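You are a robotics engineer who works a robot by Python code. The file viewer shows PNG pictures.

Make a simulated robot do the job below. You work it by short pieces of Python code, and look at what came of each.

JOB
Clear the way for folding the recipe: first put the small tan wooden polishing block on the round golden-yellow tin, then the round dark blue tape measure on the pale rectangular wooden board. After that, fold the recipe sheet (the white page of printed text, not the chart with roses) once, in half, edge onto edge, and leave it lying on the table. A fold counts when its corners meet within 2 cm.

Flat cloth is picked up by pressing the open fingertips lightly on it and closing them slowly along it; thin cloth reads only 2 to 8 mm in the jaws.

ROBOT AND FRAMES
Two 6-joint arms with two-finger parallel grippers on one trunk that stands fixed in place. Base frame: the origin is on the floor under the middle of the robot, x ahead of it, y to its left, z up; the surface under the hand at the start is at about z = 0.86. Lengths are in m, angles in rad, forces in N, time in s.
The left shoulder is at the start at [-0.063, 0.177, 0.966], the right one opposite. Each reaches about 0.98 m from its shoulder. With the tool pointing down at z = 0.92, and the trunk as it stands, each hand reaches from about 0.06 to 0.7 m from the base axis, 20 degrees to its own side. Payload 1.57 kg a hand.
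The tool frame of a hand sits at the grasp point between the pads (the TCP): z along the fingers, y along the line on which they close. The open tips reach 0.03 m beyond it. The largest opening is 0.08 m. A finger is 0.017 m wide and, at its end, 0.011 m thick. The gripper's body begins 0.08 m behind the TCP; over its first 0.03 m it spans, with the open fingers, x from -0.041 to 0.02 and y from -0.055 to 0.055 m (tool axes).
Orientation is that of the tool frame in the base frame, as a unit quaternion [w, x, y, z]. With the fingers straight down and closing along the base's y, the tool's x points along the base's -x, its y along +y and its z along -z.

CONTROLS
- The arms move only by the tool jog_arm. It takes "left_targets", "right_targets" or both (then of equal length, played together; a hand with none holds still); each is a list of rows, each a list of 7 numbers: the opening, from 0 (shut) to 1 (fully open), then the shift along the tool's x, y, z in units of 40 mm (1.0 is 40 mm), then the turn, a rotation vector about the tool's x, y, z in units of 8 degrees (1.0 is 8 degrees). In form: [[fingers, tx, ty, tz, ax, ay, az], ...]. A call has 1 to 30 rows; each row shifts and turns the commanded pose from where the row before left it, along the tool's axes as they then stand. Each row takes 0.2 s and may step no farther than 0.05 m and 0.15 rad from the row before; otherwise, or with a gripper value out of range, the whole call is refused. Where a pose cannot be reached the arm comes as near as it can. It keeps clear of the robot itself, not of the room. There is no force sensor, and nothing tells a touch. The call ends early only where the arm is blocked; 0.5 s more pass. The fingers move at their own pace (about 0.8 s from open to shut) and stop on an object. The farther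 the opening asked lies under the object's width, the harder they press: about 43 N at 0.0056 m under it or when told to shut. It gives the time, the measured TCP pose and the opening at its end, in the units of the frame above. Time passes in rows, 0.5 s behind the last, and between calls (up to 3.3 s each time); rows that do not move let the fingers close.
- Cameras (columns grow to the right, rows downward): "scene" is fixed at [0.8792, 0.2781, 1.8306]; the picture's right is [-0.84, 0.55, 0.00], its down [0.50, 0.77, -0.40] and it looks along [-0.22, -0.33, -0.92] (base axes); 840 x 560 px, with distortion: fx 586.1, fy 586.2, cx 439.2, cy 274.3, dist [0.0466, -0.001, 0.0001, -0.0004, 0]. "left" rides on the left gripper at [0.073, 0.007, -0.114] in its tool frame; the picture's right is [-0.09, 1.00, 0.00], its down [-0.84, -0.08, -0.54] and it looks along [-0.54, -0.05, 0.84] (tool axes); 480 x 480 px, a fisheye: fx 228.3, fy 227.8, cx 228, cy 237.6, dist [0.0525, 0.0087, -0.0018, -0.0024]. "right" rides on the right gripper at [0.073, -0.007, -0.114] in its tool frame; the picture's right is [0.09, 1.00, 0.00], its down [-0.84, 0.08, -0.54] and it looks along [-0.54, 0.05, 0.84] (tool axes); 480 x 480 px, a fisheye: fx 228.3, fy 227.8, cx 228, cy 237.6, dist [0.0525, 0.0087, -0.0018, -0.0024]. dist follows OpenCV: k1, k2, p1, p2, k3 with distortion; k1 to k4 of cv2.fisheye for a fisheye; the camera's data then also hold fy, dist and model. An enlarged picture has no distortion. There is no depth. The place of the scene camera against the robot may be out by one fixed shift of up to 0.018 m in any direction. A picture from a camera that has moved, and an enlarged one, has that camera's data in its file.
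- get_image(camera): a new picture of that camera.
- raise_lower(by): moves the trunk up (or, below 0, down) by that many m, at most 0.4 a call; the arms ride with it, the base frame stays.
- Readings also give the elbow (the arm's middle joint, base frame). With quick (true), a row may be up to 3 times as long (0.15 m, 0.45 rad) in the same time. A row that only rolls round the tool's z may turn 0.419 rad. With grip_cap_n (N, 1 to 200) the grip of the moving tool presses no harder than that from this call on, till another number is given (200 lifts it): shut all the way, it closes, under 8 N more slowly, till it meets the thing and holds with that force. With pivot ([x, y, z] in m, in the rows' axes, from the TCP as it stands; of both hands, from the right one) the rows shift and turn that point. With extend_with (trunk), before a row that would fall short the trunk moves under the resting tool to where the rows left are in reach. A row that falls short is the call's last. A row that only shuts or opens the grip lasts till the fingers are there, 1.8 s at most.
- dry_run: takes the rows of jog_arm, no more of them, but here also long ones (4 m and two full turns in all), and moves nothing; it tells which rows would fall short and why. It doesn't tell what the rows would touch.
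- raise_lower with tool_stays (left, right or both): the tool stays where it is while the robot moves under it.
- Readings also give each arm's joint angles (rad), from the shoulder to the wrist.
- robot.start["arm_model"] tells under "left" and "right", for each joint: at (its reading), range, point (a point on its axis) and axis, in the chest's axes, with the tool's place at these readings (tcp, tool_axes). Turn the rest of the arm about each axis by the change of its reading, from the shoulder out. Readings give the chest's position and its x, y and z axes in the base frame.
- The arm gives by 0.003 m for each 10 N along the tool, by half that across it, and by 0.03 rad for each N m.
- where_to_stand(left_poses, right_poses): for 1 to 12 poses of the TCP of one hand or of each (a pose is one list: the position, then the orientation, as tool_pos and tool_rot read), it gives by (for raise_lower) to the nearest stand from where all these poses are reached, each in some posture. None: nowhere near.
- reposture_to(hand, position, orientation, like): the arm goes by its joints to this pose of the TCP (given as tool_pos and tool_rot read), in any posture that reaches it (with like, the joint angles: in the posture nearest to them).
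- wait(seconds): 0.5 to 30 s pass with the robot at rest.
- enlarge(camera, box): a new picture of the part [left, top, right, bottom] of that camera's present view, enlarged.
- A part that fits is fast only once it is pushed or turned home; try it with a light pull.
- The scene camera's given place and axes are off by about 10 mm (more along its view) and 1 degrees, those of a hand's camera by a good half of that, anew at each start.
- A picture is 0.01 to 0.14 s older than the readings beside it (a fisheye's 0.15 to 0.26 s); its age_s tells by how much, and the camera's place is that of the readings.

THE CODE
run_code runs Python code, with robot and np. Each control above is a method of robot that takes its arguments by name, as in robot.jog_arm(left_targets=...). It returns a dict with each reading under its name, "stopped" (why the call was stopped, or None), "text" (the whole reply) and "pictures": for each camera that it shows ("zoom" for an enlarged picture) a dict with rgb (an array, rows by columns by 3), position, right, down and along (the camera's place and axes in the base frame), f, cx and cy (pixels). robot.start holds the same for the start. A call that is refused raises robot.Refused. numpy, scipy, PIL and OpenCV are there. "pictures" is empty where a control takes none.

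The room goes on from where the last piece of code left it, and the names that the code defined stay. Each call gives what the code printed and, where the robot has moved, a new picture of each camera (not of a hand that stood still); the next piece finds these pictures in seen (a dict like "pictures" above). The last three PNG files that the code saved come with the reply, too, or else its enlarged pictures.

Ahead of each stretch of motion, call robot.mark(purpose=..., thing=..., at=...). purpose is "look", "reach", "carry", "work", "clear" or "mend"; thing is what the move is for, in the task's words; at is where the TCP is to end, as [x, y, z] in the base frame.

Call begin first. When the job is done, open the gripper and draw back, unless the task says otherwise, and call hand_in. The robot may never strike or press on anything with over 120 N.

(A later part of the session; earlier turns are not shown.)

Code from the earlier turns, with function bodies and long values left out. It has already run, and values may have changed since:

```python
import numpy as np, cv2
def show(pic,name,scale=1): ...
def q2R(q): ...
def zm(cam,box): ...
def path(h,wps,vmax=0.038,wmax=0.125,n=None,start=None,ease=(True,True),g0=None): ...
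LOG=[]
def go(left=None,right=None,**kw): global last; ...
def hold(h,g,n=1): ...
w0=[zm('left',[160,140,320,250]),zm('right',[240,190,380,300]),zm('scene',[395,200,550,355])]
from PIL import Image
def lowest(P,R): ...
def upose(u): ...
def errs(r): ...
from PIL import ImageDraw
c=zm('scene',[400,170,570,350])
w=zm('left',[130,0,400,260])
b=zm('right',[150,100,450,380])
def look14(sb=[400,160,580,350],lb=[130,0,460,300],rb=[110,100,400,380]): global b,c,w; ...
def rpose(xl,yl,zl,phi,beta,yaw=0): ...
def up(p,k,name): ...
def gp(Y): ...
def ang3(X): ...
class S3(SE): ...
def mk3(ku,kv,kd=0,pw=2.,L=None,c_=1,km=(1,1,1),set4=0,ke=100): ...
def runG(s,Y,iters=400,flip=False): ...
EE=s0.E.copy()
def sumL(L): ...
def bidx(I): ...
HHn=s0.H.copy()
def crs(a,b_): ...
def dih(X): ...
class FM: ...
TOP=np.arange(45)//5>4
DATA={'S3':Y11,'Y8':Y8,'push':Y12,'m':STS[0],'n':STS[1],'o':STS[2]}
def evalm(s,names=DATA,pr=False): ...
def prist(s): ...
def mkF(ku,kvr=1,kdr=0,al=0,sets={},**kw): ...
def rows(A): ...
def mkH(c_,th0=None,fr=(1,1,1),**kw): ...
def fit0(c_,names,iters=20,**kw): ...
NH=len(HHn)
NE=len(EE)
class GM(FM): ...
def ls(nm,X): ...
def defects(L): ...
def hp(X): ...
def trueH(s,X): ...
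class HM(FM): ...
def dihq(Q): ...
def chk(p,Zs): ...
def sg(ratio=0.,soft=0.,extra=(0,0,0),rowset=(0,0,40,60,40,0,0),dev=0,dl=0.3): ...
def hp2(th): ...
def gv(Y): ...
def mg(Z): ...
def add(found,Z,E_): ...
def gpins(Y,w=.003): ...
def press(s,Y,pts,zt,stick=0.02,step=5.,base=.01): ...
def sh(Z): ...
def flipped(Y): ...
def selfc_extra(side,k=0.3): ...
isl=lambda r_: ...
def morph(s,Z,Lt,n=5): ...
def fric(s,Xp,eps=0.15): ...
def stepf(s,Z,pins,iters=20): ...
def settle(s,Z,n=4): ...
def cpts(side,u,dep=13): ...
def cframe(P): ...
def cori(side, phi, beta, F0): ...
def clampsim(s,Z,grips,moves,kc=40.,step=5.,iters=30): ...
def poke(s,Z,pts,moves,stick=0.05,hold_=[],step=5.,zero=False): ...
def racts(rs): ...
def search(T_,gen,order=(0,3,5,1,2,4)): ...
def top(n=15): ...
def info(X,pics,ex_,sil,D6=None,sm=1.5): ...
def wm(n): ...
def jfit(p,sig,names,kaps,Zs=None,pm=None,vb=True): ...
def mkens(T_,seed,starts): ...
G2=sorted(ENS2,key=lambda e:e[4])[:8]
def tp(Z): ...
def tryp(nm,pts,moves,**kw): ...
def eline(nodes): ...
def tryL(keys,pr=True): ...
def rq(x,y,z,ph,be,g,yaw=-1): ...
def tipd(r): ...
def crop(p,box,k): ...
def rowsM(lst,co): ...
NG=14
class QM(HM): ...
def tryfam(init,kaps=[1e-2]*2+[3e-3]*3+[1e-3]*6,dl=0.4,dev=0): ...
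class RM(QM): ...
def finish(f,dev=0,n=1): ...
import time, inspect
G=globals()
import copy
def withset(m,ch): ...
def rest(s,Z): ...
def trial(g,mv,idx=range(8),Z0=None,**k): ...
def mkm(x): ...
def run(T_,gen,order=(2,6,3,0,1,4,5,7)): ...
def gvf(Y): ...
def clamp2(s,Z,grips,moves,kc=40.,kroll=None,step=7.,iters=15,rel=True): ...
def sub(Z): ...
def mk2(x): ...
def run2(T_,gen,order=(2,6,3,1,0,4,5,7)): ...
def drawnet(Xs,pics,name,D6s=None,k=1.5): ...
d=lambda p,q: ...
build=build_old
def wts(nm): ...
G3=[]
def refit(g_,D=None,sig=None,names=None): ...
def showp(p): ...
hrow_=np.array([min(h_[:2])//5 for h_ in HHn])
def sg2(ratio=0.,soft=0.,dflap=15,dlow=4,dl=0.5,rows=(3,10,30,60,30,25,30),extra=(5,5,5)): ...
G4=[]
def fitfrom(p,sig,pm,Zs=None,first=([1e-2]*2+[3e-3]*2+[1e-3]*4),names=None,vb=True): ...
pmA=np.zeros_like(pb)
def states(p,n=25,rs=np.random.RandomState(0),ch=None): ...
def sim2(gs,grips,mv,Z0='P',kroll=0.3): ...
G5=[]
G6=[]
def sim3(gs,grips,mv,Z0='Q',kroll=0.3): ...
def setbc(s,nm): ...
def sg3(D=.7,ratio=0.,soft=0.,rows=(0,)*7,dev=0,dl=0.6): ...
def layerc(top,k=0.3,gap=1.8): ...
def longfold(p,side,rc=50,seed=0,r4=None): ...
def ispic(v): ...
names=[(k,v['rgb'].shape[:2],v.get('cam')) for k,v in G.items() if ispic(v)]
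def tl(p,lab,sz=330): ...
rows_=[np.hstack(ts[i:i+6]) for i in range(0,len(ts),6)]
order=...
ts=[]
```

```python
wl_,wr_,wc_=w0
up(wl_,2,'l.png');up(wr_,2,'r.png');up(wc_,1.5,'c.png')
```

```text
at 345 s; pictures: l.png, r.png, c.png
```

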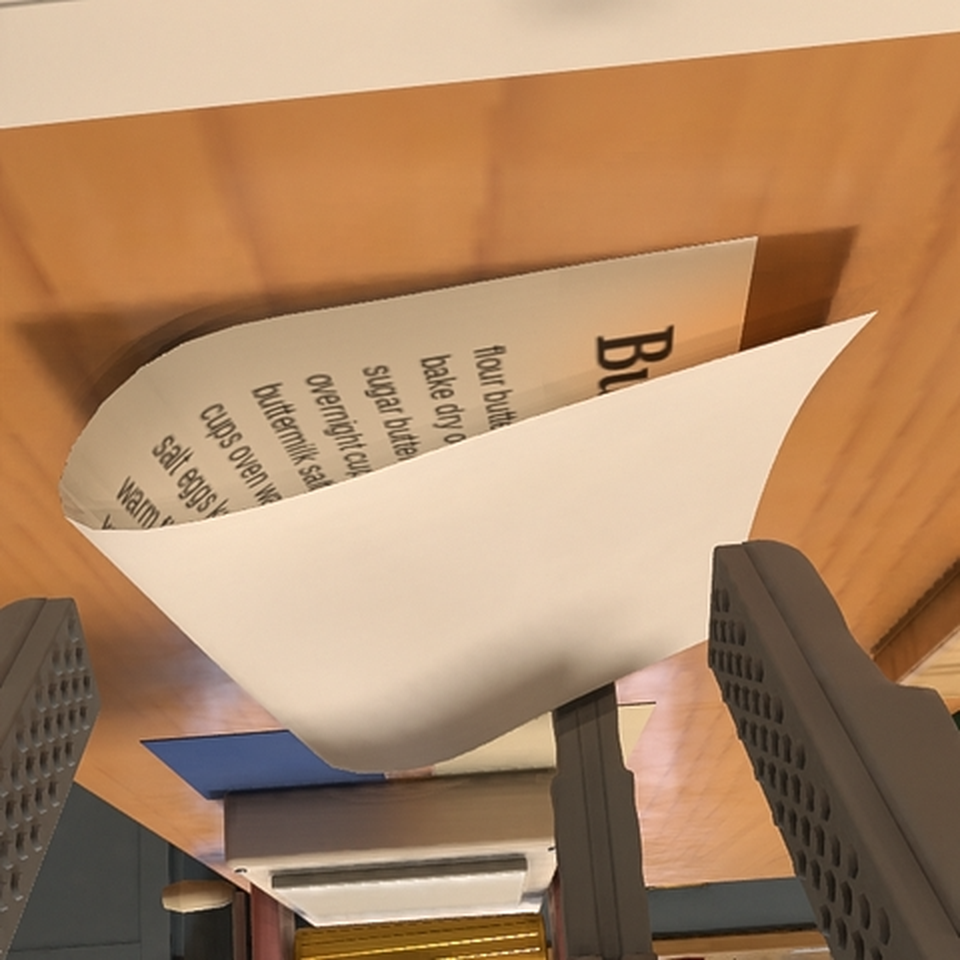

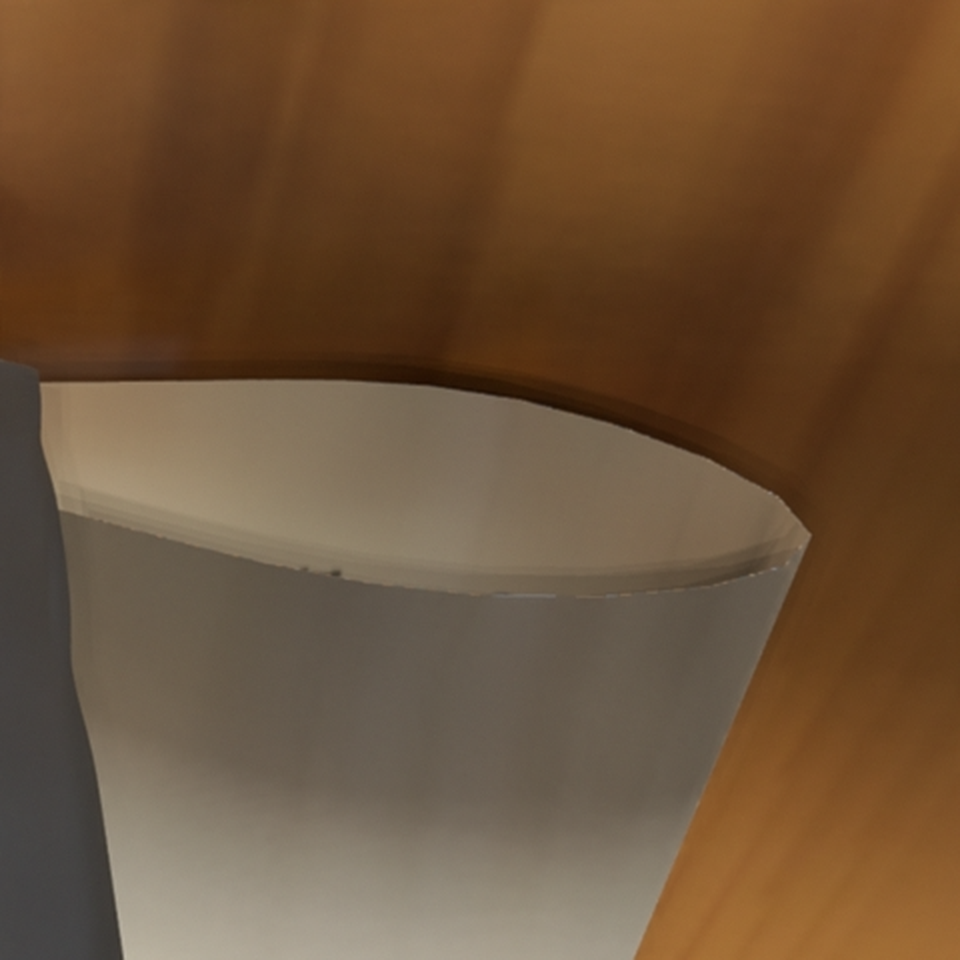

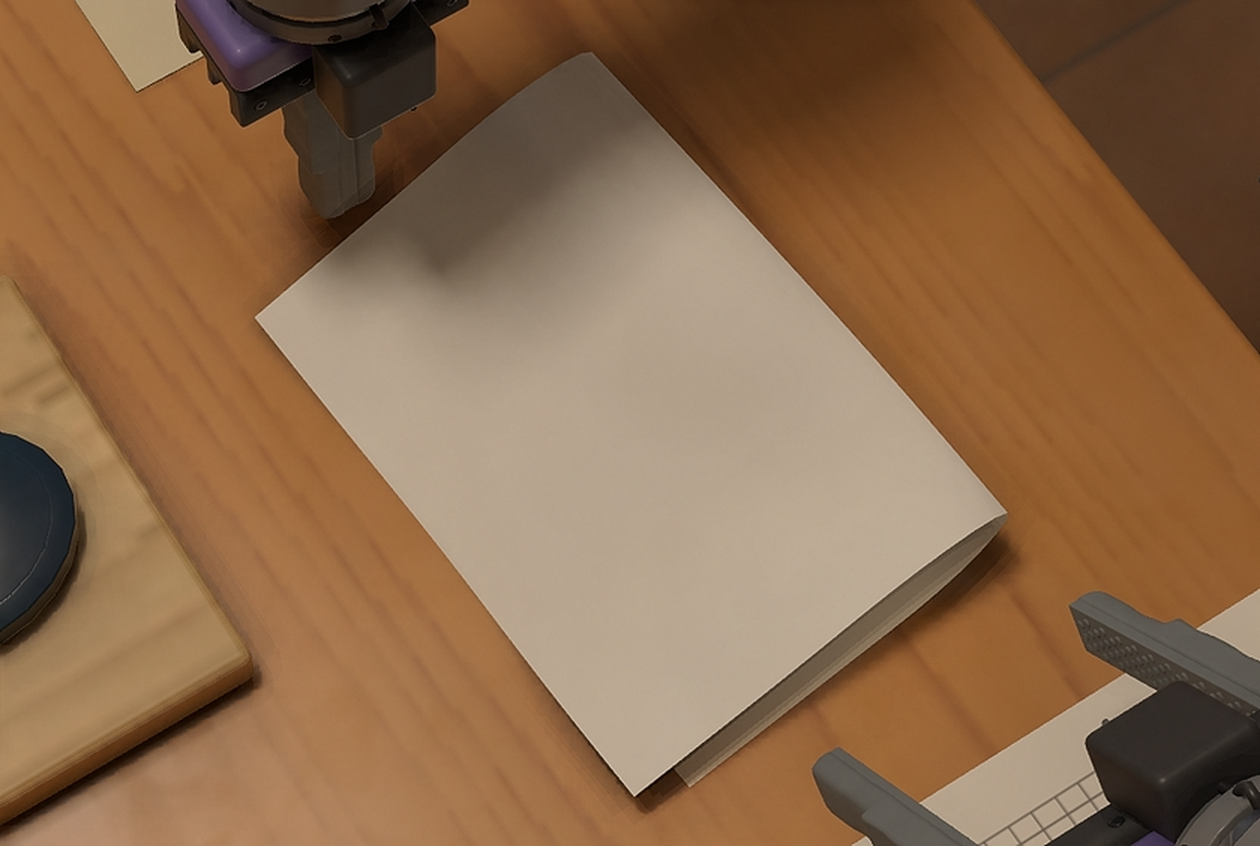

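```python
t0=time.time();G7=[]
def springsback(p):
    s=build(p,'P2');s.teth=None;Z=s.relax(DATA['R'].copy(),iters=300);return Z[42,2]>30,gp(Z)
def multi(T_,seed,starts):
    rs=np.random.RandomState(seed);t0=time.time()
    while time.time()-t0<T_:
        st=starts[rs.randint(len(starts))].copy();k=rs.randint(4)
        sig=[sg2(0.5,0.4,dflap=20,dlow=5,extra=(0,0,0)),sg2(0.5,0,dflap=20,dlow=5,extra=(0,0,0)),sg2(0,0,dflap=25,dlow=6,extra=(0,0,0)),sg2(0.7,0.3,dflap=25,dlow=8,dl=0.7,extra=(0,0,0))][k]
        pm=pmA.copy();pm[3]=[0.8,0.1,1.,0.5][k];pm[10]=np.radians(55);st[NG:]+=0.15*sig[NG:]*rs.randn(NH+NE)
        g_=fitfrom(st,sig,pm,first=[3e-2]*2+[1e-2]*4+[3e-3]*4+[1e-3]*6,vb=False);G7.append(g_);p=g_[0]
        print(k,round(g_[4]),round(g_[5]),jfit.c0.round(0),'D %.1f'%np.exp(p[0]),np.exp(p[1:3]).round(1),p[3].round(1),np.degrees(p[7:14]).round(0),springsback(p)[0])
multi(240,1,[g_[0] for g_ in G5+G6+[G3[9],G4[2],G3[1]]])
```

```text
3 1410 101 [ 44.  34. 237. 110.  67.  74.  61.  51. 189.  87.  89. 150.  98. 116.] D 5.5 [4.3 1.7] 1.5 [  2.  13.  19.  56. -25.  -5. -21.] False
0 1566 147 [ 85.  74. 211.  98.  44.  62.  70. 173. 194.  97. 105. 142.  99. 112.] D 5.1 [4.2 1.1] 2.3 [ 3. 22. 31. 77. 21. 14. -7.] False
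0 2680 114 [ 83.  81.  72. 287. 165. 565.  51. 234. 185. 107. 289. 193. 109. 259.] D 4.5 [1.8 1.4] 1.8 [  3.  26.  27.  63.   4.   1. -21.] False
2 1975 138 [ 98. 101. 101. 268. 184. 223.  57. 107. 232. 144.  93. 167.  73. 125.] D 4.9 [1. 1.] 1.0 [  3.  14.  21.  43.   7.  -7. -11.] False
3 1966 94 [ 64.  58. 142. 258.  80. 143.  55. 113. 244.  92. 127. 200.  97. 293.] D 4.2 [1.9 1.3] 1.4 [  1.  15.  22.  57.  13.   0. -18.] False
2 3047 158 [173. 106. 118. 312. 165. 182.  48. 220. 143. 757. 284. 151.  93. 293.] D 7.1 [1. 1.] 1.0 [  4.   5.  17.  33.   0. -12. -11.] False
0 2587 107 [ 70.  56. 154. 161.  92. 315.  72.  52. 997.  86. 112. 171. 101. 148.] D 5.8 [1.9 1.1] 2.2 [  3.  23.  29.  74.  27.  -2. -17.] False
2 3153 136 [ 164.   91.  103.  329. 1021.  185.   60.  228.  223.  309.   75.  172.   84.  109.] D 5.1 [1. 1.] 1.0 [ 3. 15. 24. 46.  6. -5. -3.] False
3 1524 113 [ 59.  41. 161.  66.  69.  89. 128.  60. 217.  60. 114. 215. 202.  43.] D 5.4 [6.  1.6] 1.3 [  2.   8.   7.  57.  -9.  -3. -10.] False
3 2935 120 [  57.   37.  162.   67.  136.  131.   77.  105. 1152.  451.  169.  149.  128.  116.] D 5.1 [2.9 1.3] 2.0 [  3.  21.  24.  69.  15.   2. -18.] False
2 2584 139 [232. 138. 101. 283. 217. 241.  75. 247. 163. 213. 324. 144.  84. 124.] D 7.3 [1. 1.] 1.0 [  1.   7.  17.  37.   1. -17. -10.] False
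1 1731 105 [ 59.  51. 141.  81.  53. 123. 136.  83. 236. 118.  76. 262. 173. 138.] D 3.1 [1.5 2. ] 0.1 [  4.  17.  17.  59.  12.   8. -33.] False
1 2228 95 [152.  47. 149. 206.  77.  78. 117. 224. 219. 144. 183. 281. 177. 174.] D 3.1 [0.8 1.9] 0.1 [  5.  14.  13.  53.   4.   5. -29.] False
1 3637 92 [173.  69. 149. 416. 417.  90. 104. 273. 281. 548. 393. 240. 152. 331.] D 3.2 [0.9 2.1] 0.1 [ 4. 13.  7. 48.  0.  1. -6.] False
at 345 s; pictures: none, as the robot has not moved
```

```python
t0=time.time()
ENS2=[G7[0],G7[8],G7[11],G6[0],G6[3],G3[9],G4[2],G2[1],G2[2]]
def free(p):
    s=build(p,'S3b');s.teth=None;s.fl=np.where(TOP,2.8,1.);return s
BS=[]
for g_ in ENS2:
    s=free(g_[0]);Z=rest(s,g_[1]['S3b']);BS.append((s,Z));print(gp(Z))
def hname(k):
    i,j=sorted(HHn[k][:2]);return '%s(%d,%d)'%({1:'row',5:'col',4:'diag'}[j-i],i//5,min(i%5,j%5))
def evalset(d):
    o=[]
    for s,Z in BS:
        s2_=copy.copy(s);s2_.th0=s.th0+np.radians(d)/2;Z2=rest(s2_,Z);s2_.th0=s.th0+np.radians(d);Z2=rest(s2_,Z2);o.append(np.r_[gv(Z2)]-np.r_[gv(Z)]+[16,4,3,26,12,10])
    o=np.array(o);m=np.maximum(np.linalg.norm(o[:,:3],axis=1),np.linalg.norm(o[:,3:],axis=1));return np.median(m),np.median(o,0),m
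RH=[]
for k in range(NH):
    if hrow_[k]<2: continue
    for a in (40,-40):
        d=np.zeros(NH);d[k]=a;RH.append((hname(k),a,*evalset(d)))
for r_ in sorted(RH,key=lambda a:a[2])[:25]: print(r_[0],r_[1],round(r_[2]),r_[3].round(0),r_[4].round(0))
print(time.time()-t0)
```

```text
B-C [ 1. -0. 13.] 13 A-D [10. 13. 47.] 49
B-C [20.  7.  2.] 21 A-D [35. 13.  7.] 38
B-C [16.  7.  2.] 17 A-D [34. 14. 11.] 38
B-C [ 2.  0. 11.] 11 A-D [11. 13. 42.] 45
B-C [ 4. -8. -3.] 9 A-D [-7.  0. 19.] 20
B-C [16.  5. 11.] 20 A-D [25. 15. 12.] 31
B-C [18.  6.  2.] 19 A-D [29. 11. 14.] 34
B-C [17.  4.  5.] 18 A-D [28. 13. 11.] 33
B-C [16.  3.  3.] 16 A-D [27. 15. 13.] 33
row(4,3) 40 19 [ 6. -1.  3. 10.  6. 11.] [20. 15. 32. 19. 36. 17. 18. 35. 18.]
diag(3,0) -40 23 [20. -7.  3. 16.  1. 10.] [22. 18. 23. 23. 30. 13. 41. 24. 24.]
diag(2,1) -40 24 [12.  2.  4. 16.  9.  9.] [26. 22. 23. 28. 30. 19. 20. 36. 24.]
row(4,2) 40 25 [ 5.  1.  3. 10.  9. 15.] [25. 20. 36. 26. 31. 17. 17. 39. 22.]
row(4,1) 40 26 [ 8.  2.  2. 17. 10. 11.] [25. 22. 27. 26. 30. 18. 31. 41. 24.]
diag(2,0) -40 26 [ 6.  3.  4. 14. 11. 11.] [26. 18. 32. 28. 30. 19. 21. 36. 21.]
row(3,1) -40 27 [ 4.  2.  2. 17. 11. 17.] [26. 60. 43. 25. 32. 22. 17. 43. 27.]
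diag(3,1) -40 27 [18. -6.  6. 20.  3. 10.] [22. 61. 27. 21. 30. 71. 27. 28. 22.]
diag(2,3) -40 28 [ 6.  2.  4. 14. 10. 13.] [26. 20. 36. 28. 33. 19. 30. 30. 21.]
diag(2,2) -40 28 [15.  1.  3. 22.  8.  9.] [31. 26. 22. 31. 29. 18. 28. 29. 24.]
col(3,1) 40 28 [16.  2.  3. 22. 10. 11.] [22. 18. 28. 22. 30. 25. 28. 29. 30.]
col(2,2) 40 28 [15.  3.  3. 24. 11. 10.] [28. 24. 28. 30. 30. 24. 28. 29. 30.]
col(3,2) 40 28 [16.  2.  3. 23. 10. 11.] [25. 61. 28. 26. 32. 25. 28. 29. 30.]
row(4,0) 40 28 [10.  3.  3. 21. 11. 11.] [30. 24. 28. 29. 30. 22. 28. 36. 28.]
col(4,3) -40 29 [15.  4.  3. 25. 12.  8.] [32. 21. 27. 29. 31. 23. 30. 27. 29.]
diag(7,3) 40 29 [14.  4.  3. 26. 13. -1.] [32. 24. 27. 32. 36. 23. 30. 25. 29.]
col(2,1) 40 29 [15.  3.  3. 24. 11. 10.] [27. 22. 29. 29. 30. 25. 28. 29. 30.]
row(7,3) -40 29 [16.  4.  3. 25. 11. 11.] [27. 29. 29. 30. 32. 67. 30. 28. 28.]
diag(4,3) 40 29 [17.  4.  3. 23. 10.  8.] [64. 29. 26. 31. 37. 69. 24. 26. 25.]
col(5,3) -40 29 [15.  4.  3. 25. 12.  7.] [29. 25. 28. 29. 30. 27. 39. 39. 30.]
row(3,2) -40 29 [ 1.  2.  3. 12. 10. 17.] [26. 59. 47. 26. 32. 22. 17. 43. 29.]
col(2,3) 40 29 [16.  3.  3. 25. 11. 10.] [29. 24. 29. 30. 30. 26. 28. 29. 30.]
col(3,3) 40 29 [17.  1.  3. 26.  9. 10.] [24. 29. 29. 25. 30. 69. 29. 29. 30.]
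diag(6,3) 40 29 [15.  4.  3. 24. 12.  8.] [61. 28. 25. 35. 30. 29. 34. 25. 26.]
row(2,3) -40 30 [ 5.  3.  3. 13. 11. 14.] [28. 19. 35. 30. 32. 20. 34. 39. 24.]
46.22414445877075
at 345 s; pictures: none, as the robot has not moved
```

```python
print(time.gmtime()[3:5])
for a in [(-129,-11.5,43,-22,17,10),(-129,-11.5,44,-25,17,10),(-129,-11.5,46,-25,15,10),(-129,-11.5,42,-8,14,10)]: print('L',a,round(lowest(*upose(a))*1000,1))
for a in [(-123,-179,39,-15,17,-1),(-123,-183,41,-20,17,-1),(-123,-183,43,-20,15,-1)]: print('R',a,round(lowest(*rpose(*a))*1000,1))
zl=zm('left',[170,120,290,260]);zr=zm('right',[170,120,300,270]);show(np.hstack([zl['rgb'],zr['rgb']]),'w.png',2)
```

```text
(19, 23)
L (-129, -11.5, 43, -22, 17, 10) 869.7
L (-129, -11.5, 44, -25, 17, 10) 869.2
L (-129, -11.5, 46, -25, 15, 10) 867.3
L (-129, -11.5, 42, -8, 14, 10) 870.8
R (-123, -179, 39, -15, 17, -1) 869.6
R (-123, -183, 41, -20, 17, -1) 868.8
R (-123, -183, 43, -20, 15, -1) 866.8
at 345 s; pictures: w.png
```

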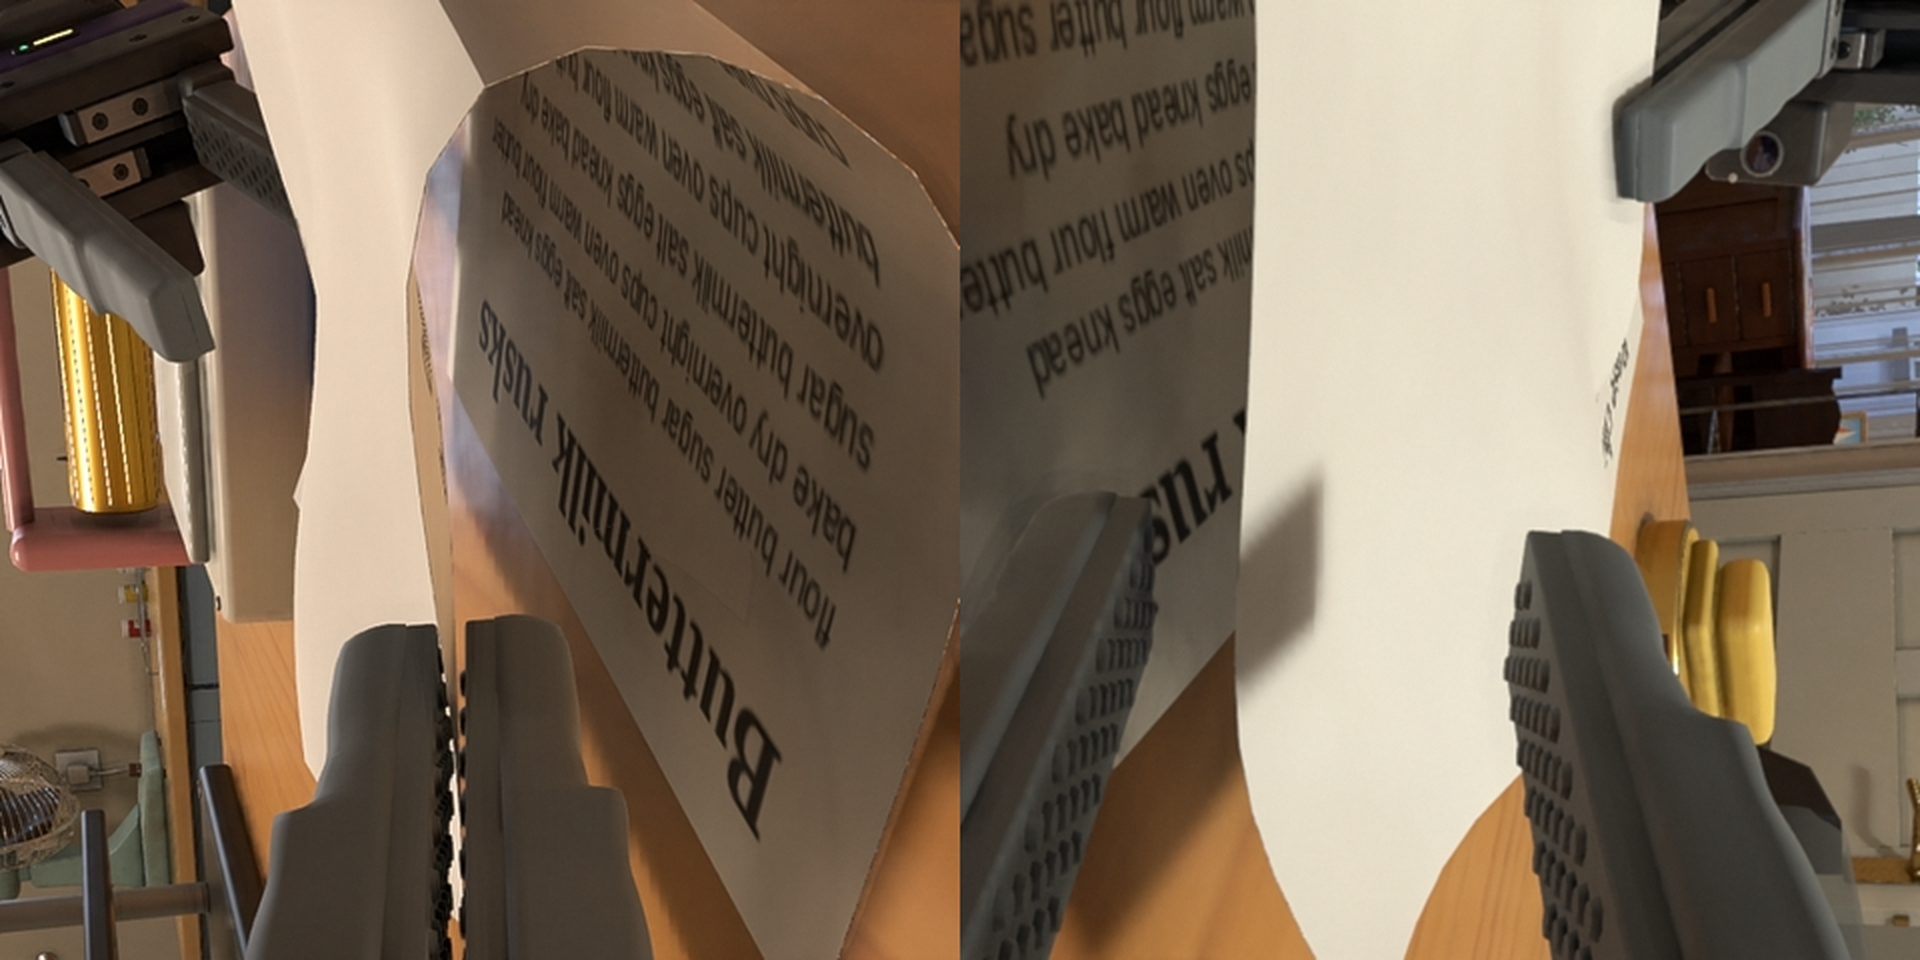

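```python
t0=time.time()
BS=[BS[i] for i in (1,2,5,6,7,8)]
def ename(k):
    i,j=sorted(EE[k]);return '%s(%d,%d)'%({1:'lat',5:'lon',4:'diag'}[j-i],i//5,min(i%5,j%5))
def evalL(d,n=3):
    o=[]
    for s,Z in BS:
        s2_=copy.copy(s);Z2=Z
        for a in np.linspace(0,1,n+1)[1:]:
            s2_.L=s.L.copy();s2_.L[:NE]+=a*d;Z2=rest(s2_,Z2)
        o.append(np.r_[gv(Z2)]-np.r_[gv(Z)]+[16,4,3,26,12,10])
    o=np.array(o);m=np.maximum(np.linalg.norm(o[:,:3],axis=1),np.linalg.norm(o[:,3:],axis=1));return np.median(m),np.median(o,0),m
RE=[]
for k in range(NE):
    if min(EE[k])//5<3 and not (min(EE[k])//5==0): continue
    for a in (-3,-8):
        d=np.zeros(NE);d[k]=a;RE.append((ename(k),a,*evalL(d)))
for r_ in sorted(RE,key=lambda a:a[2])[:25]: print(r_[0],r_[1],round(r_[2]),r_[3].round(0),r_[4].round(0))
print(time.time()-t0)
```

```text
diag(4,0) -8 17 [ 2.  1.  5. 10.  5. 10.] [23.  9. 17. 33. 15. 16.]
lon(4,3) -3 19 [ 6. -0.  4.  9.  9. 11.] [15. 13. 17. 31. 32. 20.]
lon(4,3) -8 19 [ 0. -1.  9.  2.  9. 11.] [21. 16. 16. 27. 24. 14.]
diag(0,2) -8 20 [ 2.  4.  2. 13.  7. -0.] [14. 25. 16. 25. 22. 17.]
diag(4,0) -3 21 [ 5. -0.  3. 11.  8. 15.] [18. 29. 19. 36. 18. 24.]
lat(5,3) -3 22 [ 5.  3.  6. 12. 12. 13.] [19. 11. 23. 30. 30. 21.]
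diag(5,2) -8 22 [  8. -10.   6.  12.   5.  15.] [48. 14. 61. 28. 17. 17.]
diag(0,1) -3 23 [ 9.  3. -6. 18.  9.  4.] [18. 23. 69. 21. 30. 23.]
diag(6,2) -3 23 [-0.  3. 16. 10. 12. 18.] [23. 20. 29. 29. 20. 24.]
lon(7,4) -8 23 [16.  4.  3. 18. 12.  9.] [23. 24. 22. 23. 23. 23.]
lat(5,3) -8 24 [-1.  4. 17.  4. 14. 18.] [17. 13. 24. 31. 24. 24.]
lon(5,3) -3 24 [-6.  6. 11.  8. 10. 13.] [14. 13. 24. 34. 29. 24.]
lon(5,3) -8 24 [-7.  5. 19. -5.  9. 14.] [17. 24. 31. 33. 24. 18.]
diag(5,2) -3 25 [13.  0.  2. 19.  8. 11.] [27. 11. 67. 29. 23. 24.]
diag(0,2) -3 25 [ 4.  2.  3. 11.  9. 17.] [16. 30. 16. 33. 30. 20.]
diag(3,2) -8 25 [17. -0.  2. 23.  5.  9.] [33. 21. 24. 27.  9. 28.]
lon(0,2) -8 25 [ 11.   6. -19.  19.  11.   3.] [26. 30. 21. 31. 21. 25.]
lon(6,3) -8 26 [10.  6. 10.  7. 12. 14.] [15. 25. 27. 21. 39. 26.]
diag(4,1) -8 26 [ 6.  1. 19. 14.  9. 17.] [41. 35. 27. 23. 24. 25.]
diag(0,0) -3 26 [ 16.   3. -18.  23.  10.   7.] [28. 25. 21. 28. 31. 23.]
diag(7,2) -3 27 [ 9.  2.  6. 19. 10. 13.] [22. 30. 27. 37. 24. 26.]
lat(6,3) -3 27 [10.  4.  3. 20. 14. 10.] [27. 25. 25. 30. 27. 28.]
lat(0,1) -3 27 [ 16.   6. -15.  23.  10.   8.] [27. 26. 23. 28. 32. 24.]
lat(3,3) -3 27 [14.  4.  3. 22. 12. 10.] [26. 25. 21. 31. 32. 29.]
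lon(6,3) -3 27 [14.  7.  3. 19. 12.  9.] [22. 25. 29. 37. 40. 25.]
44.02110195159912
at 345 s; pictures: none, as the robot has not moved
```

```python
ur3=(-123,-179,39,-15,17,-1);ul3=(-129,-11.5,43,-13,17,10)
robot.mark(purpose='mend',thing='recipe sheet',at=[float(v) for v in upose(ul3)[0]])
s_r=path('right',[(*rpose(*ur3),0.40)],n=2)+[(*rpose(*ur3),0.0)]
r=go(right=s_r,left=hold('left',0.0,3))
r=go(left=hold('left',0.32,1)+path('left',[(*upose(ul3),0.32)],n=4,g0=0.32));errs(r)
look14(sb=[400,150,600,360],lb=[100,40,400,340],rb=[80,30,400,350])
```

```text
left [0.6 0.1 0.9] err mm [-1.4  0.2  0.8] rot deg [ 0.1 -0.1  0.4] w 0.0018
right [ 0.5 -0.2  0.9] err mm [1.5 0.8 1.2] rot deg [-0.1  0.3  0. ] w 0.0016
stopped: None clock 345.7 chest [-0.0921, -0.0008, 0.9697]
left [0.6 0.1 0.9] err mm [0.8 0.  0.4] rot deg [0.  0.1 0.2] w 0.0256
right [ 0.5 -0.2  0.9] err mm [1.5 0.7 1.2] rot deg [ 0.1  0.3 -0.2] w 0.0016
stopped: None clock 347.6 chest [-0.0921, -0.0009, 0.9697]
left [0.8 0.  0.4] [0.8 2.6 3.3] 0.0256
right [1.5 0.7 1.2] [ 1.1  5.1 -4.3] 0.0016
at 348 s; pictures: scene, right, left, w.png
```

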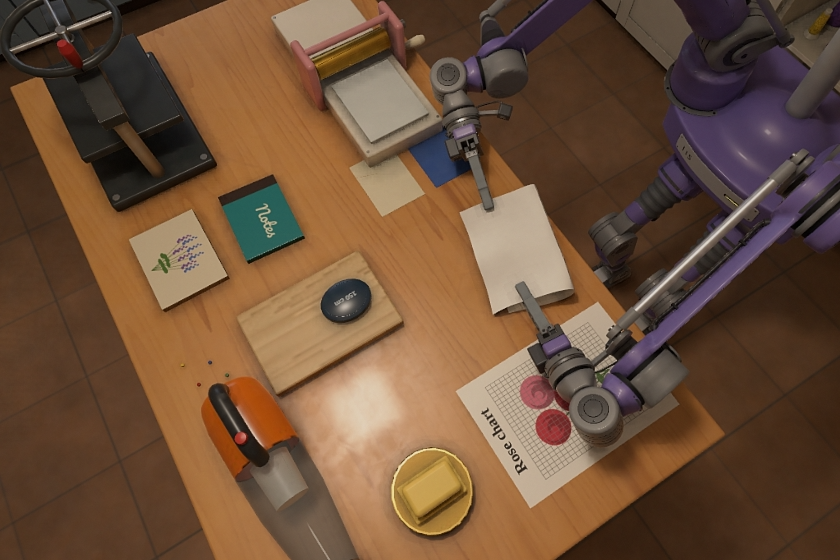

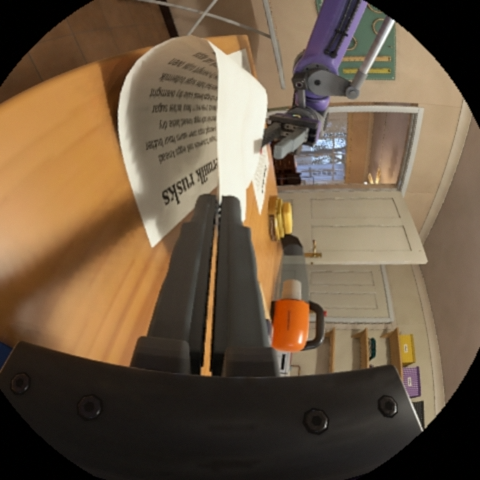

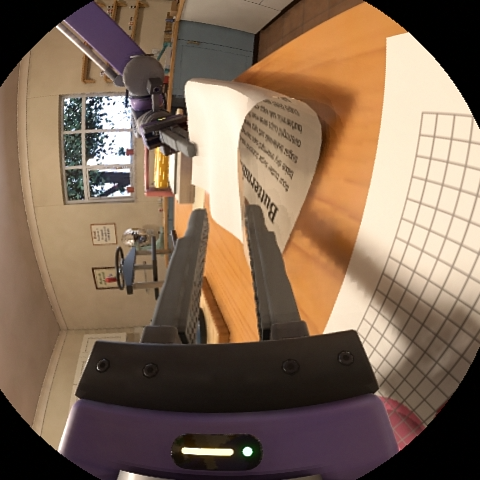

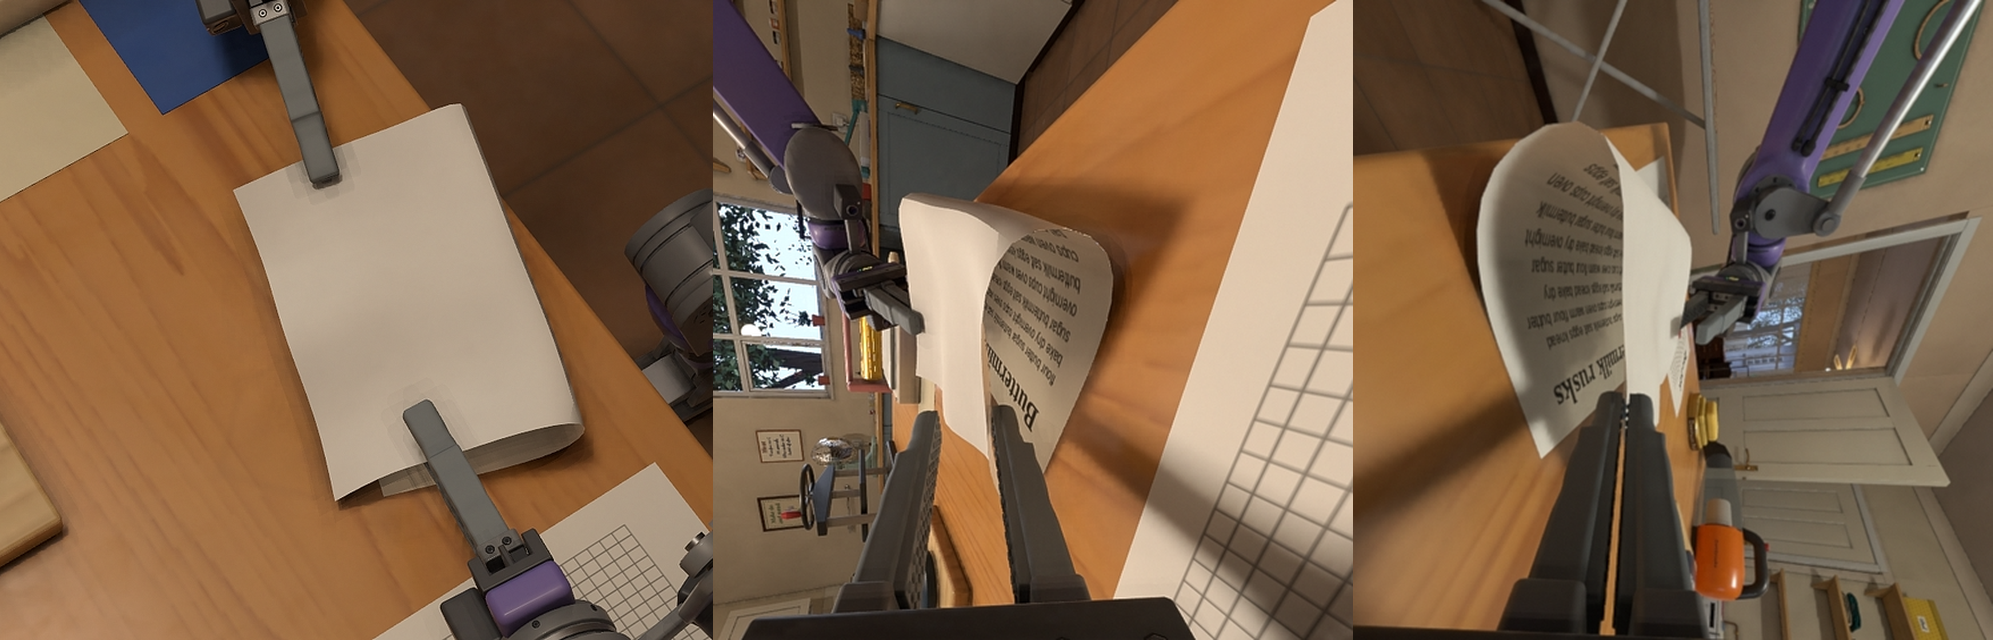

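```python
up(c,1.5,'c.png');show(np.hstack([w['rgb'],b['rgb']]),'l.png',2)
zs=zm('scene',[445,170,595,320]);g_=zs['rgb'].astype(float).mean(2);g_=cv2.GaussianBlur(g_,(0,0),2);m_=np.median(g_[230:330,380:460]);show(np.clip(128+(g_-m_)*9,0,255),'r.png',1.0)
```

```text
at 348 s; pictures: c.png, l.png, r.png
```

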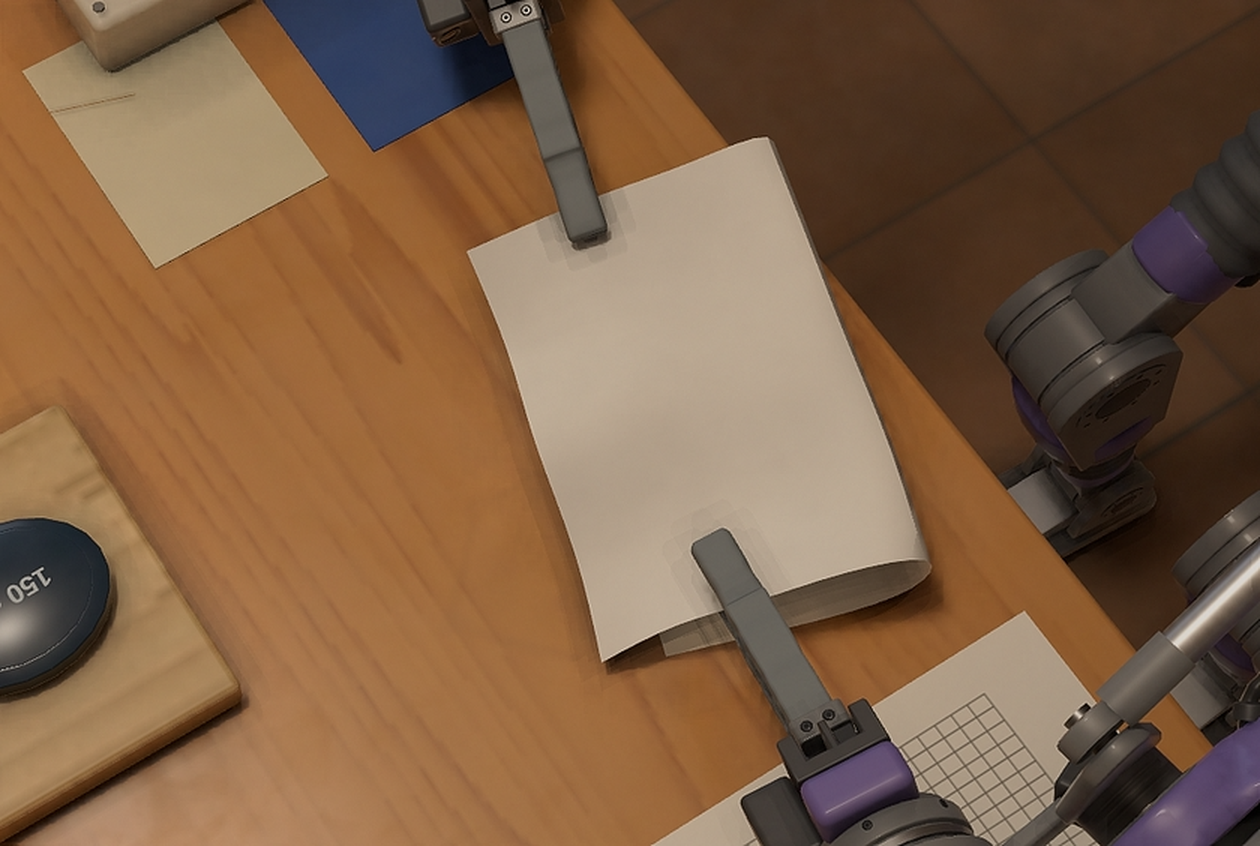

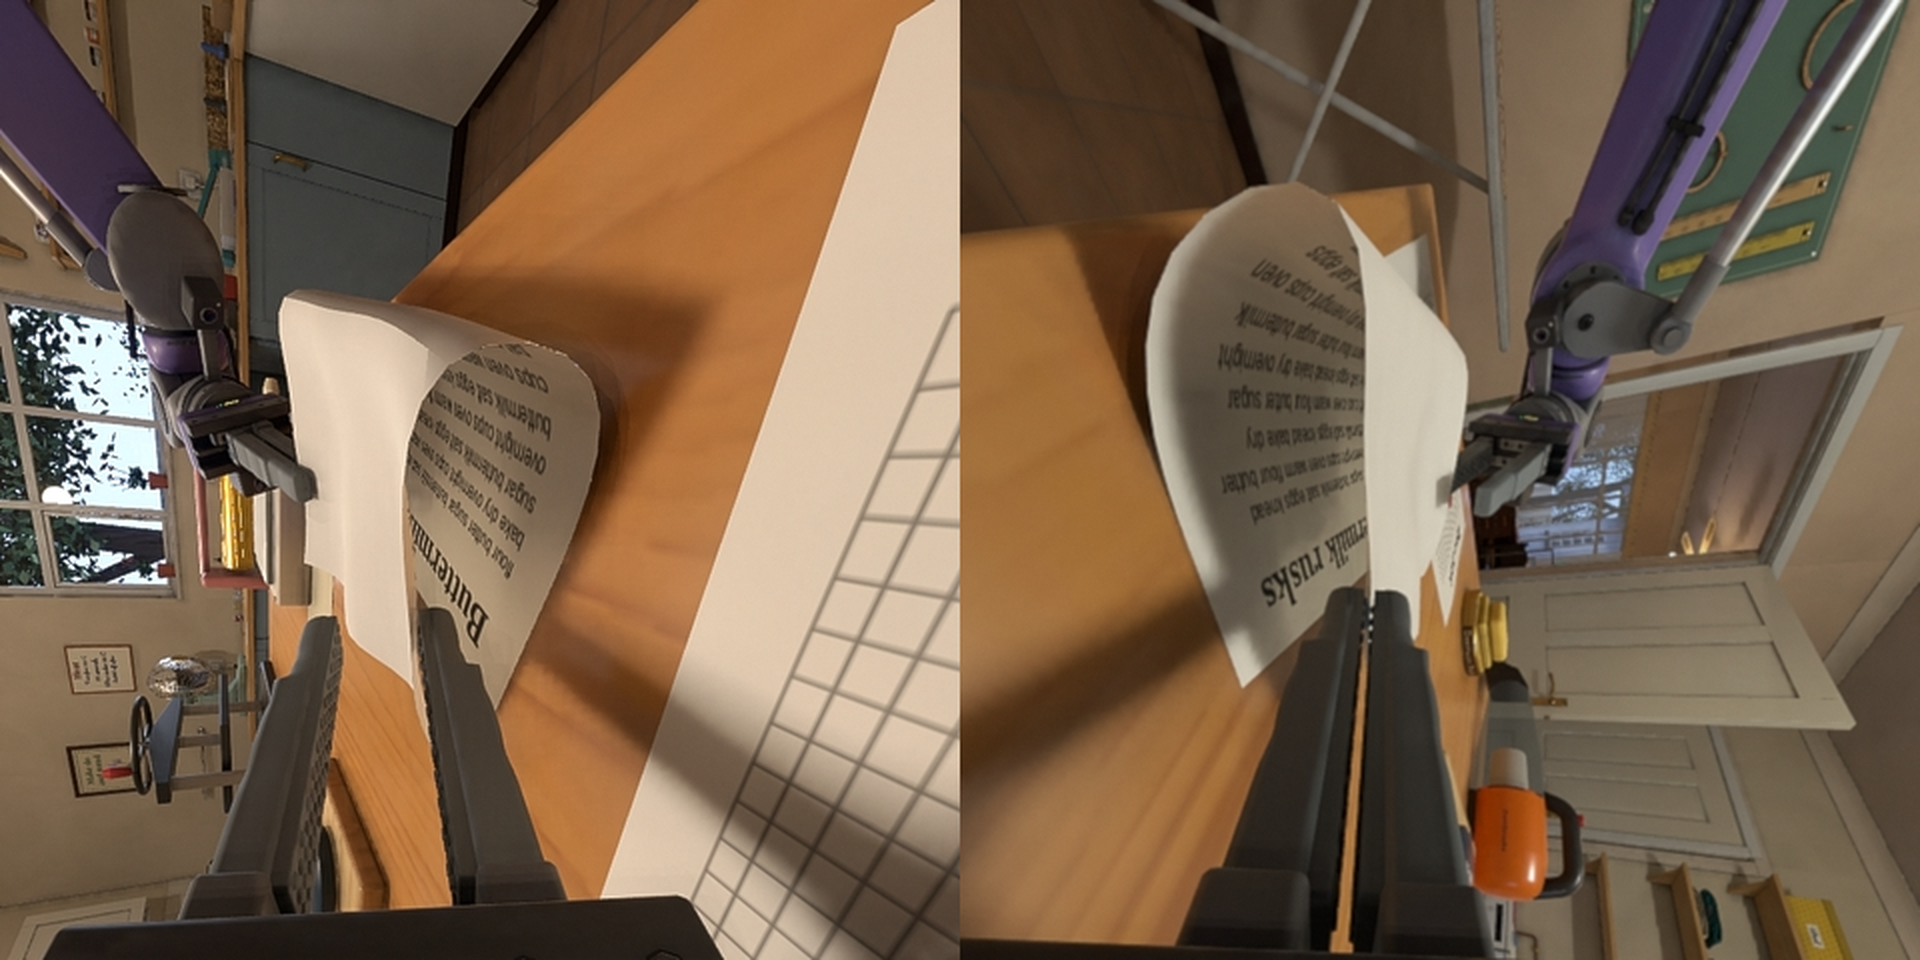

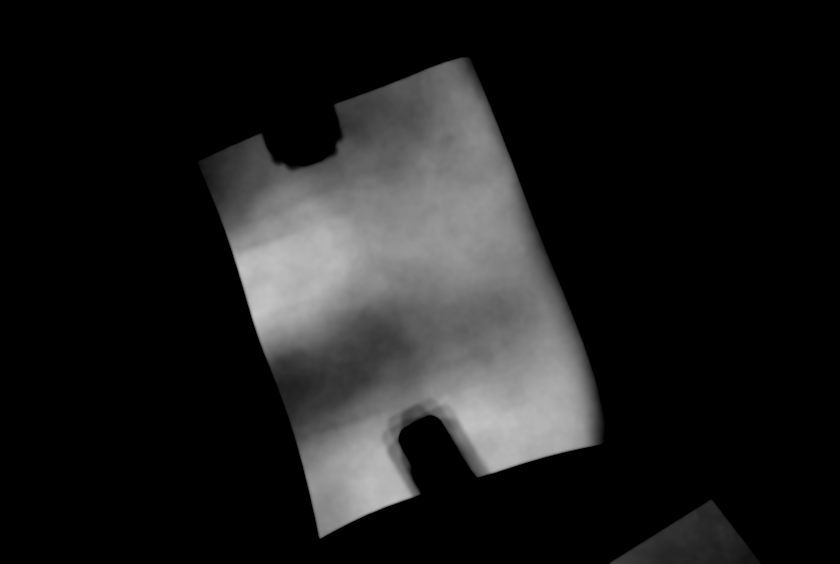

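```python
picsT=[c,b,w]
ul4=(-129,-8.5,43,-22,17,10);ur4=(-123,-182.5,41,-20,17,-1)
robot.mark(purpose='mend',thing='recipe sheet',at=[float(v) for v in upose(ul4)[0]])
r=go(left=hold('left',0.0,1)+path('left',[(*upose(ul4),0.0)],n=4,g0=0.0),right=hold('right',0.0,1)+path('right',[(*rpose(*ur4),0.0)],n=4,g0=0.0));errs(r)
look14(sb=[400,150,600,360],lb=[100,40,400,340],rb=[80,30,400,350])
up(c,1.5,'c.png');show(np.hstack([w['rgb'],b['rgb']]),'l.png',2)
```

```text
left [0.6 0.1 0.9] err mm [ 0.1 -0.2 -0.2] rot deg [ 0.1 -0.3  0.1] w 0.0014
right [ 0.5 -0.2  0.9] err mm [2.  2.5 0.4] rot deg [ 0.1 -0.3 -0.1] w 0.0016
stopped: None clock 349.5 chest [-0.0921, -0.0008, 0.9697]
left [ 0.1 -0.2 -0.2] [ 1.5 -5.4  2.1] 0.0014
right [2.  2.5 0.4] [ 2.5 -5.1 -1.3] 0.0016
at 350 s; pictures: scene, right, left, w.png, c.png, l.png
```

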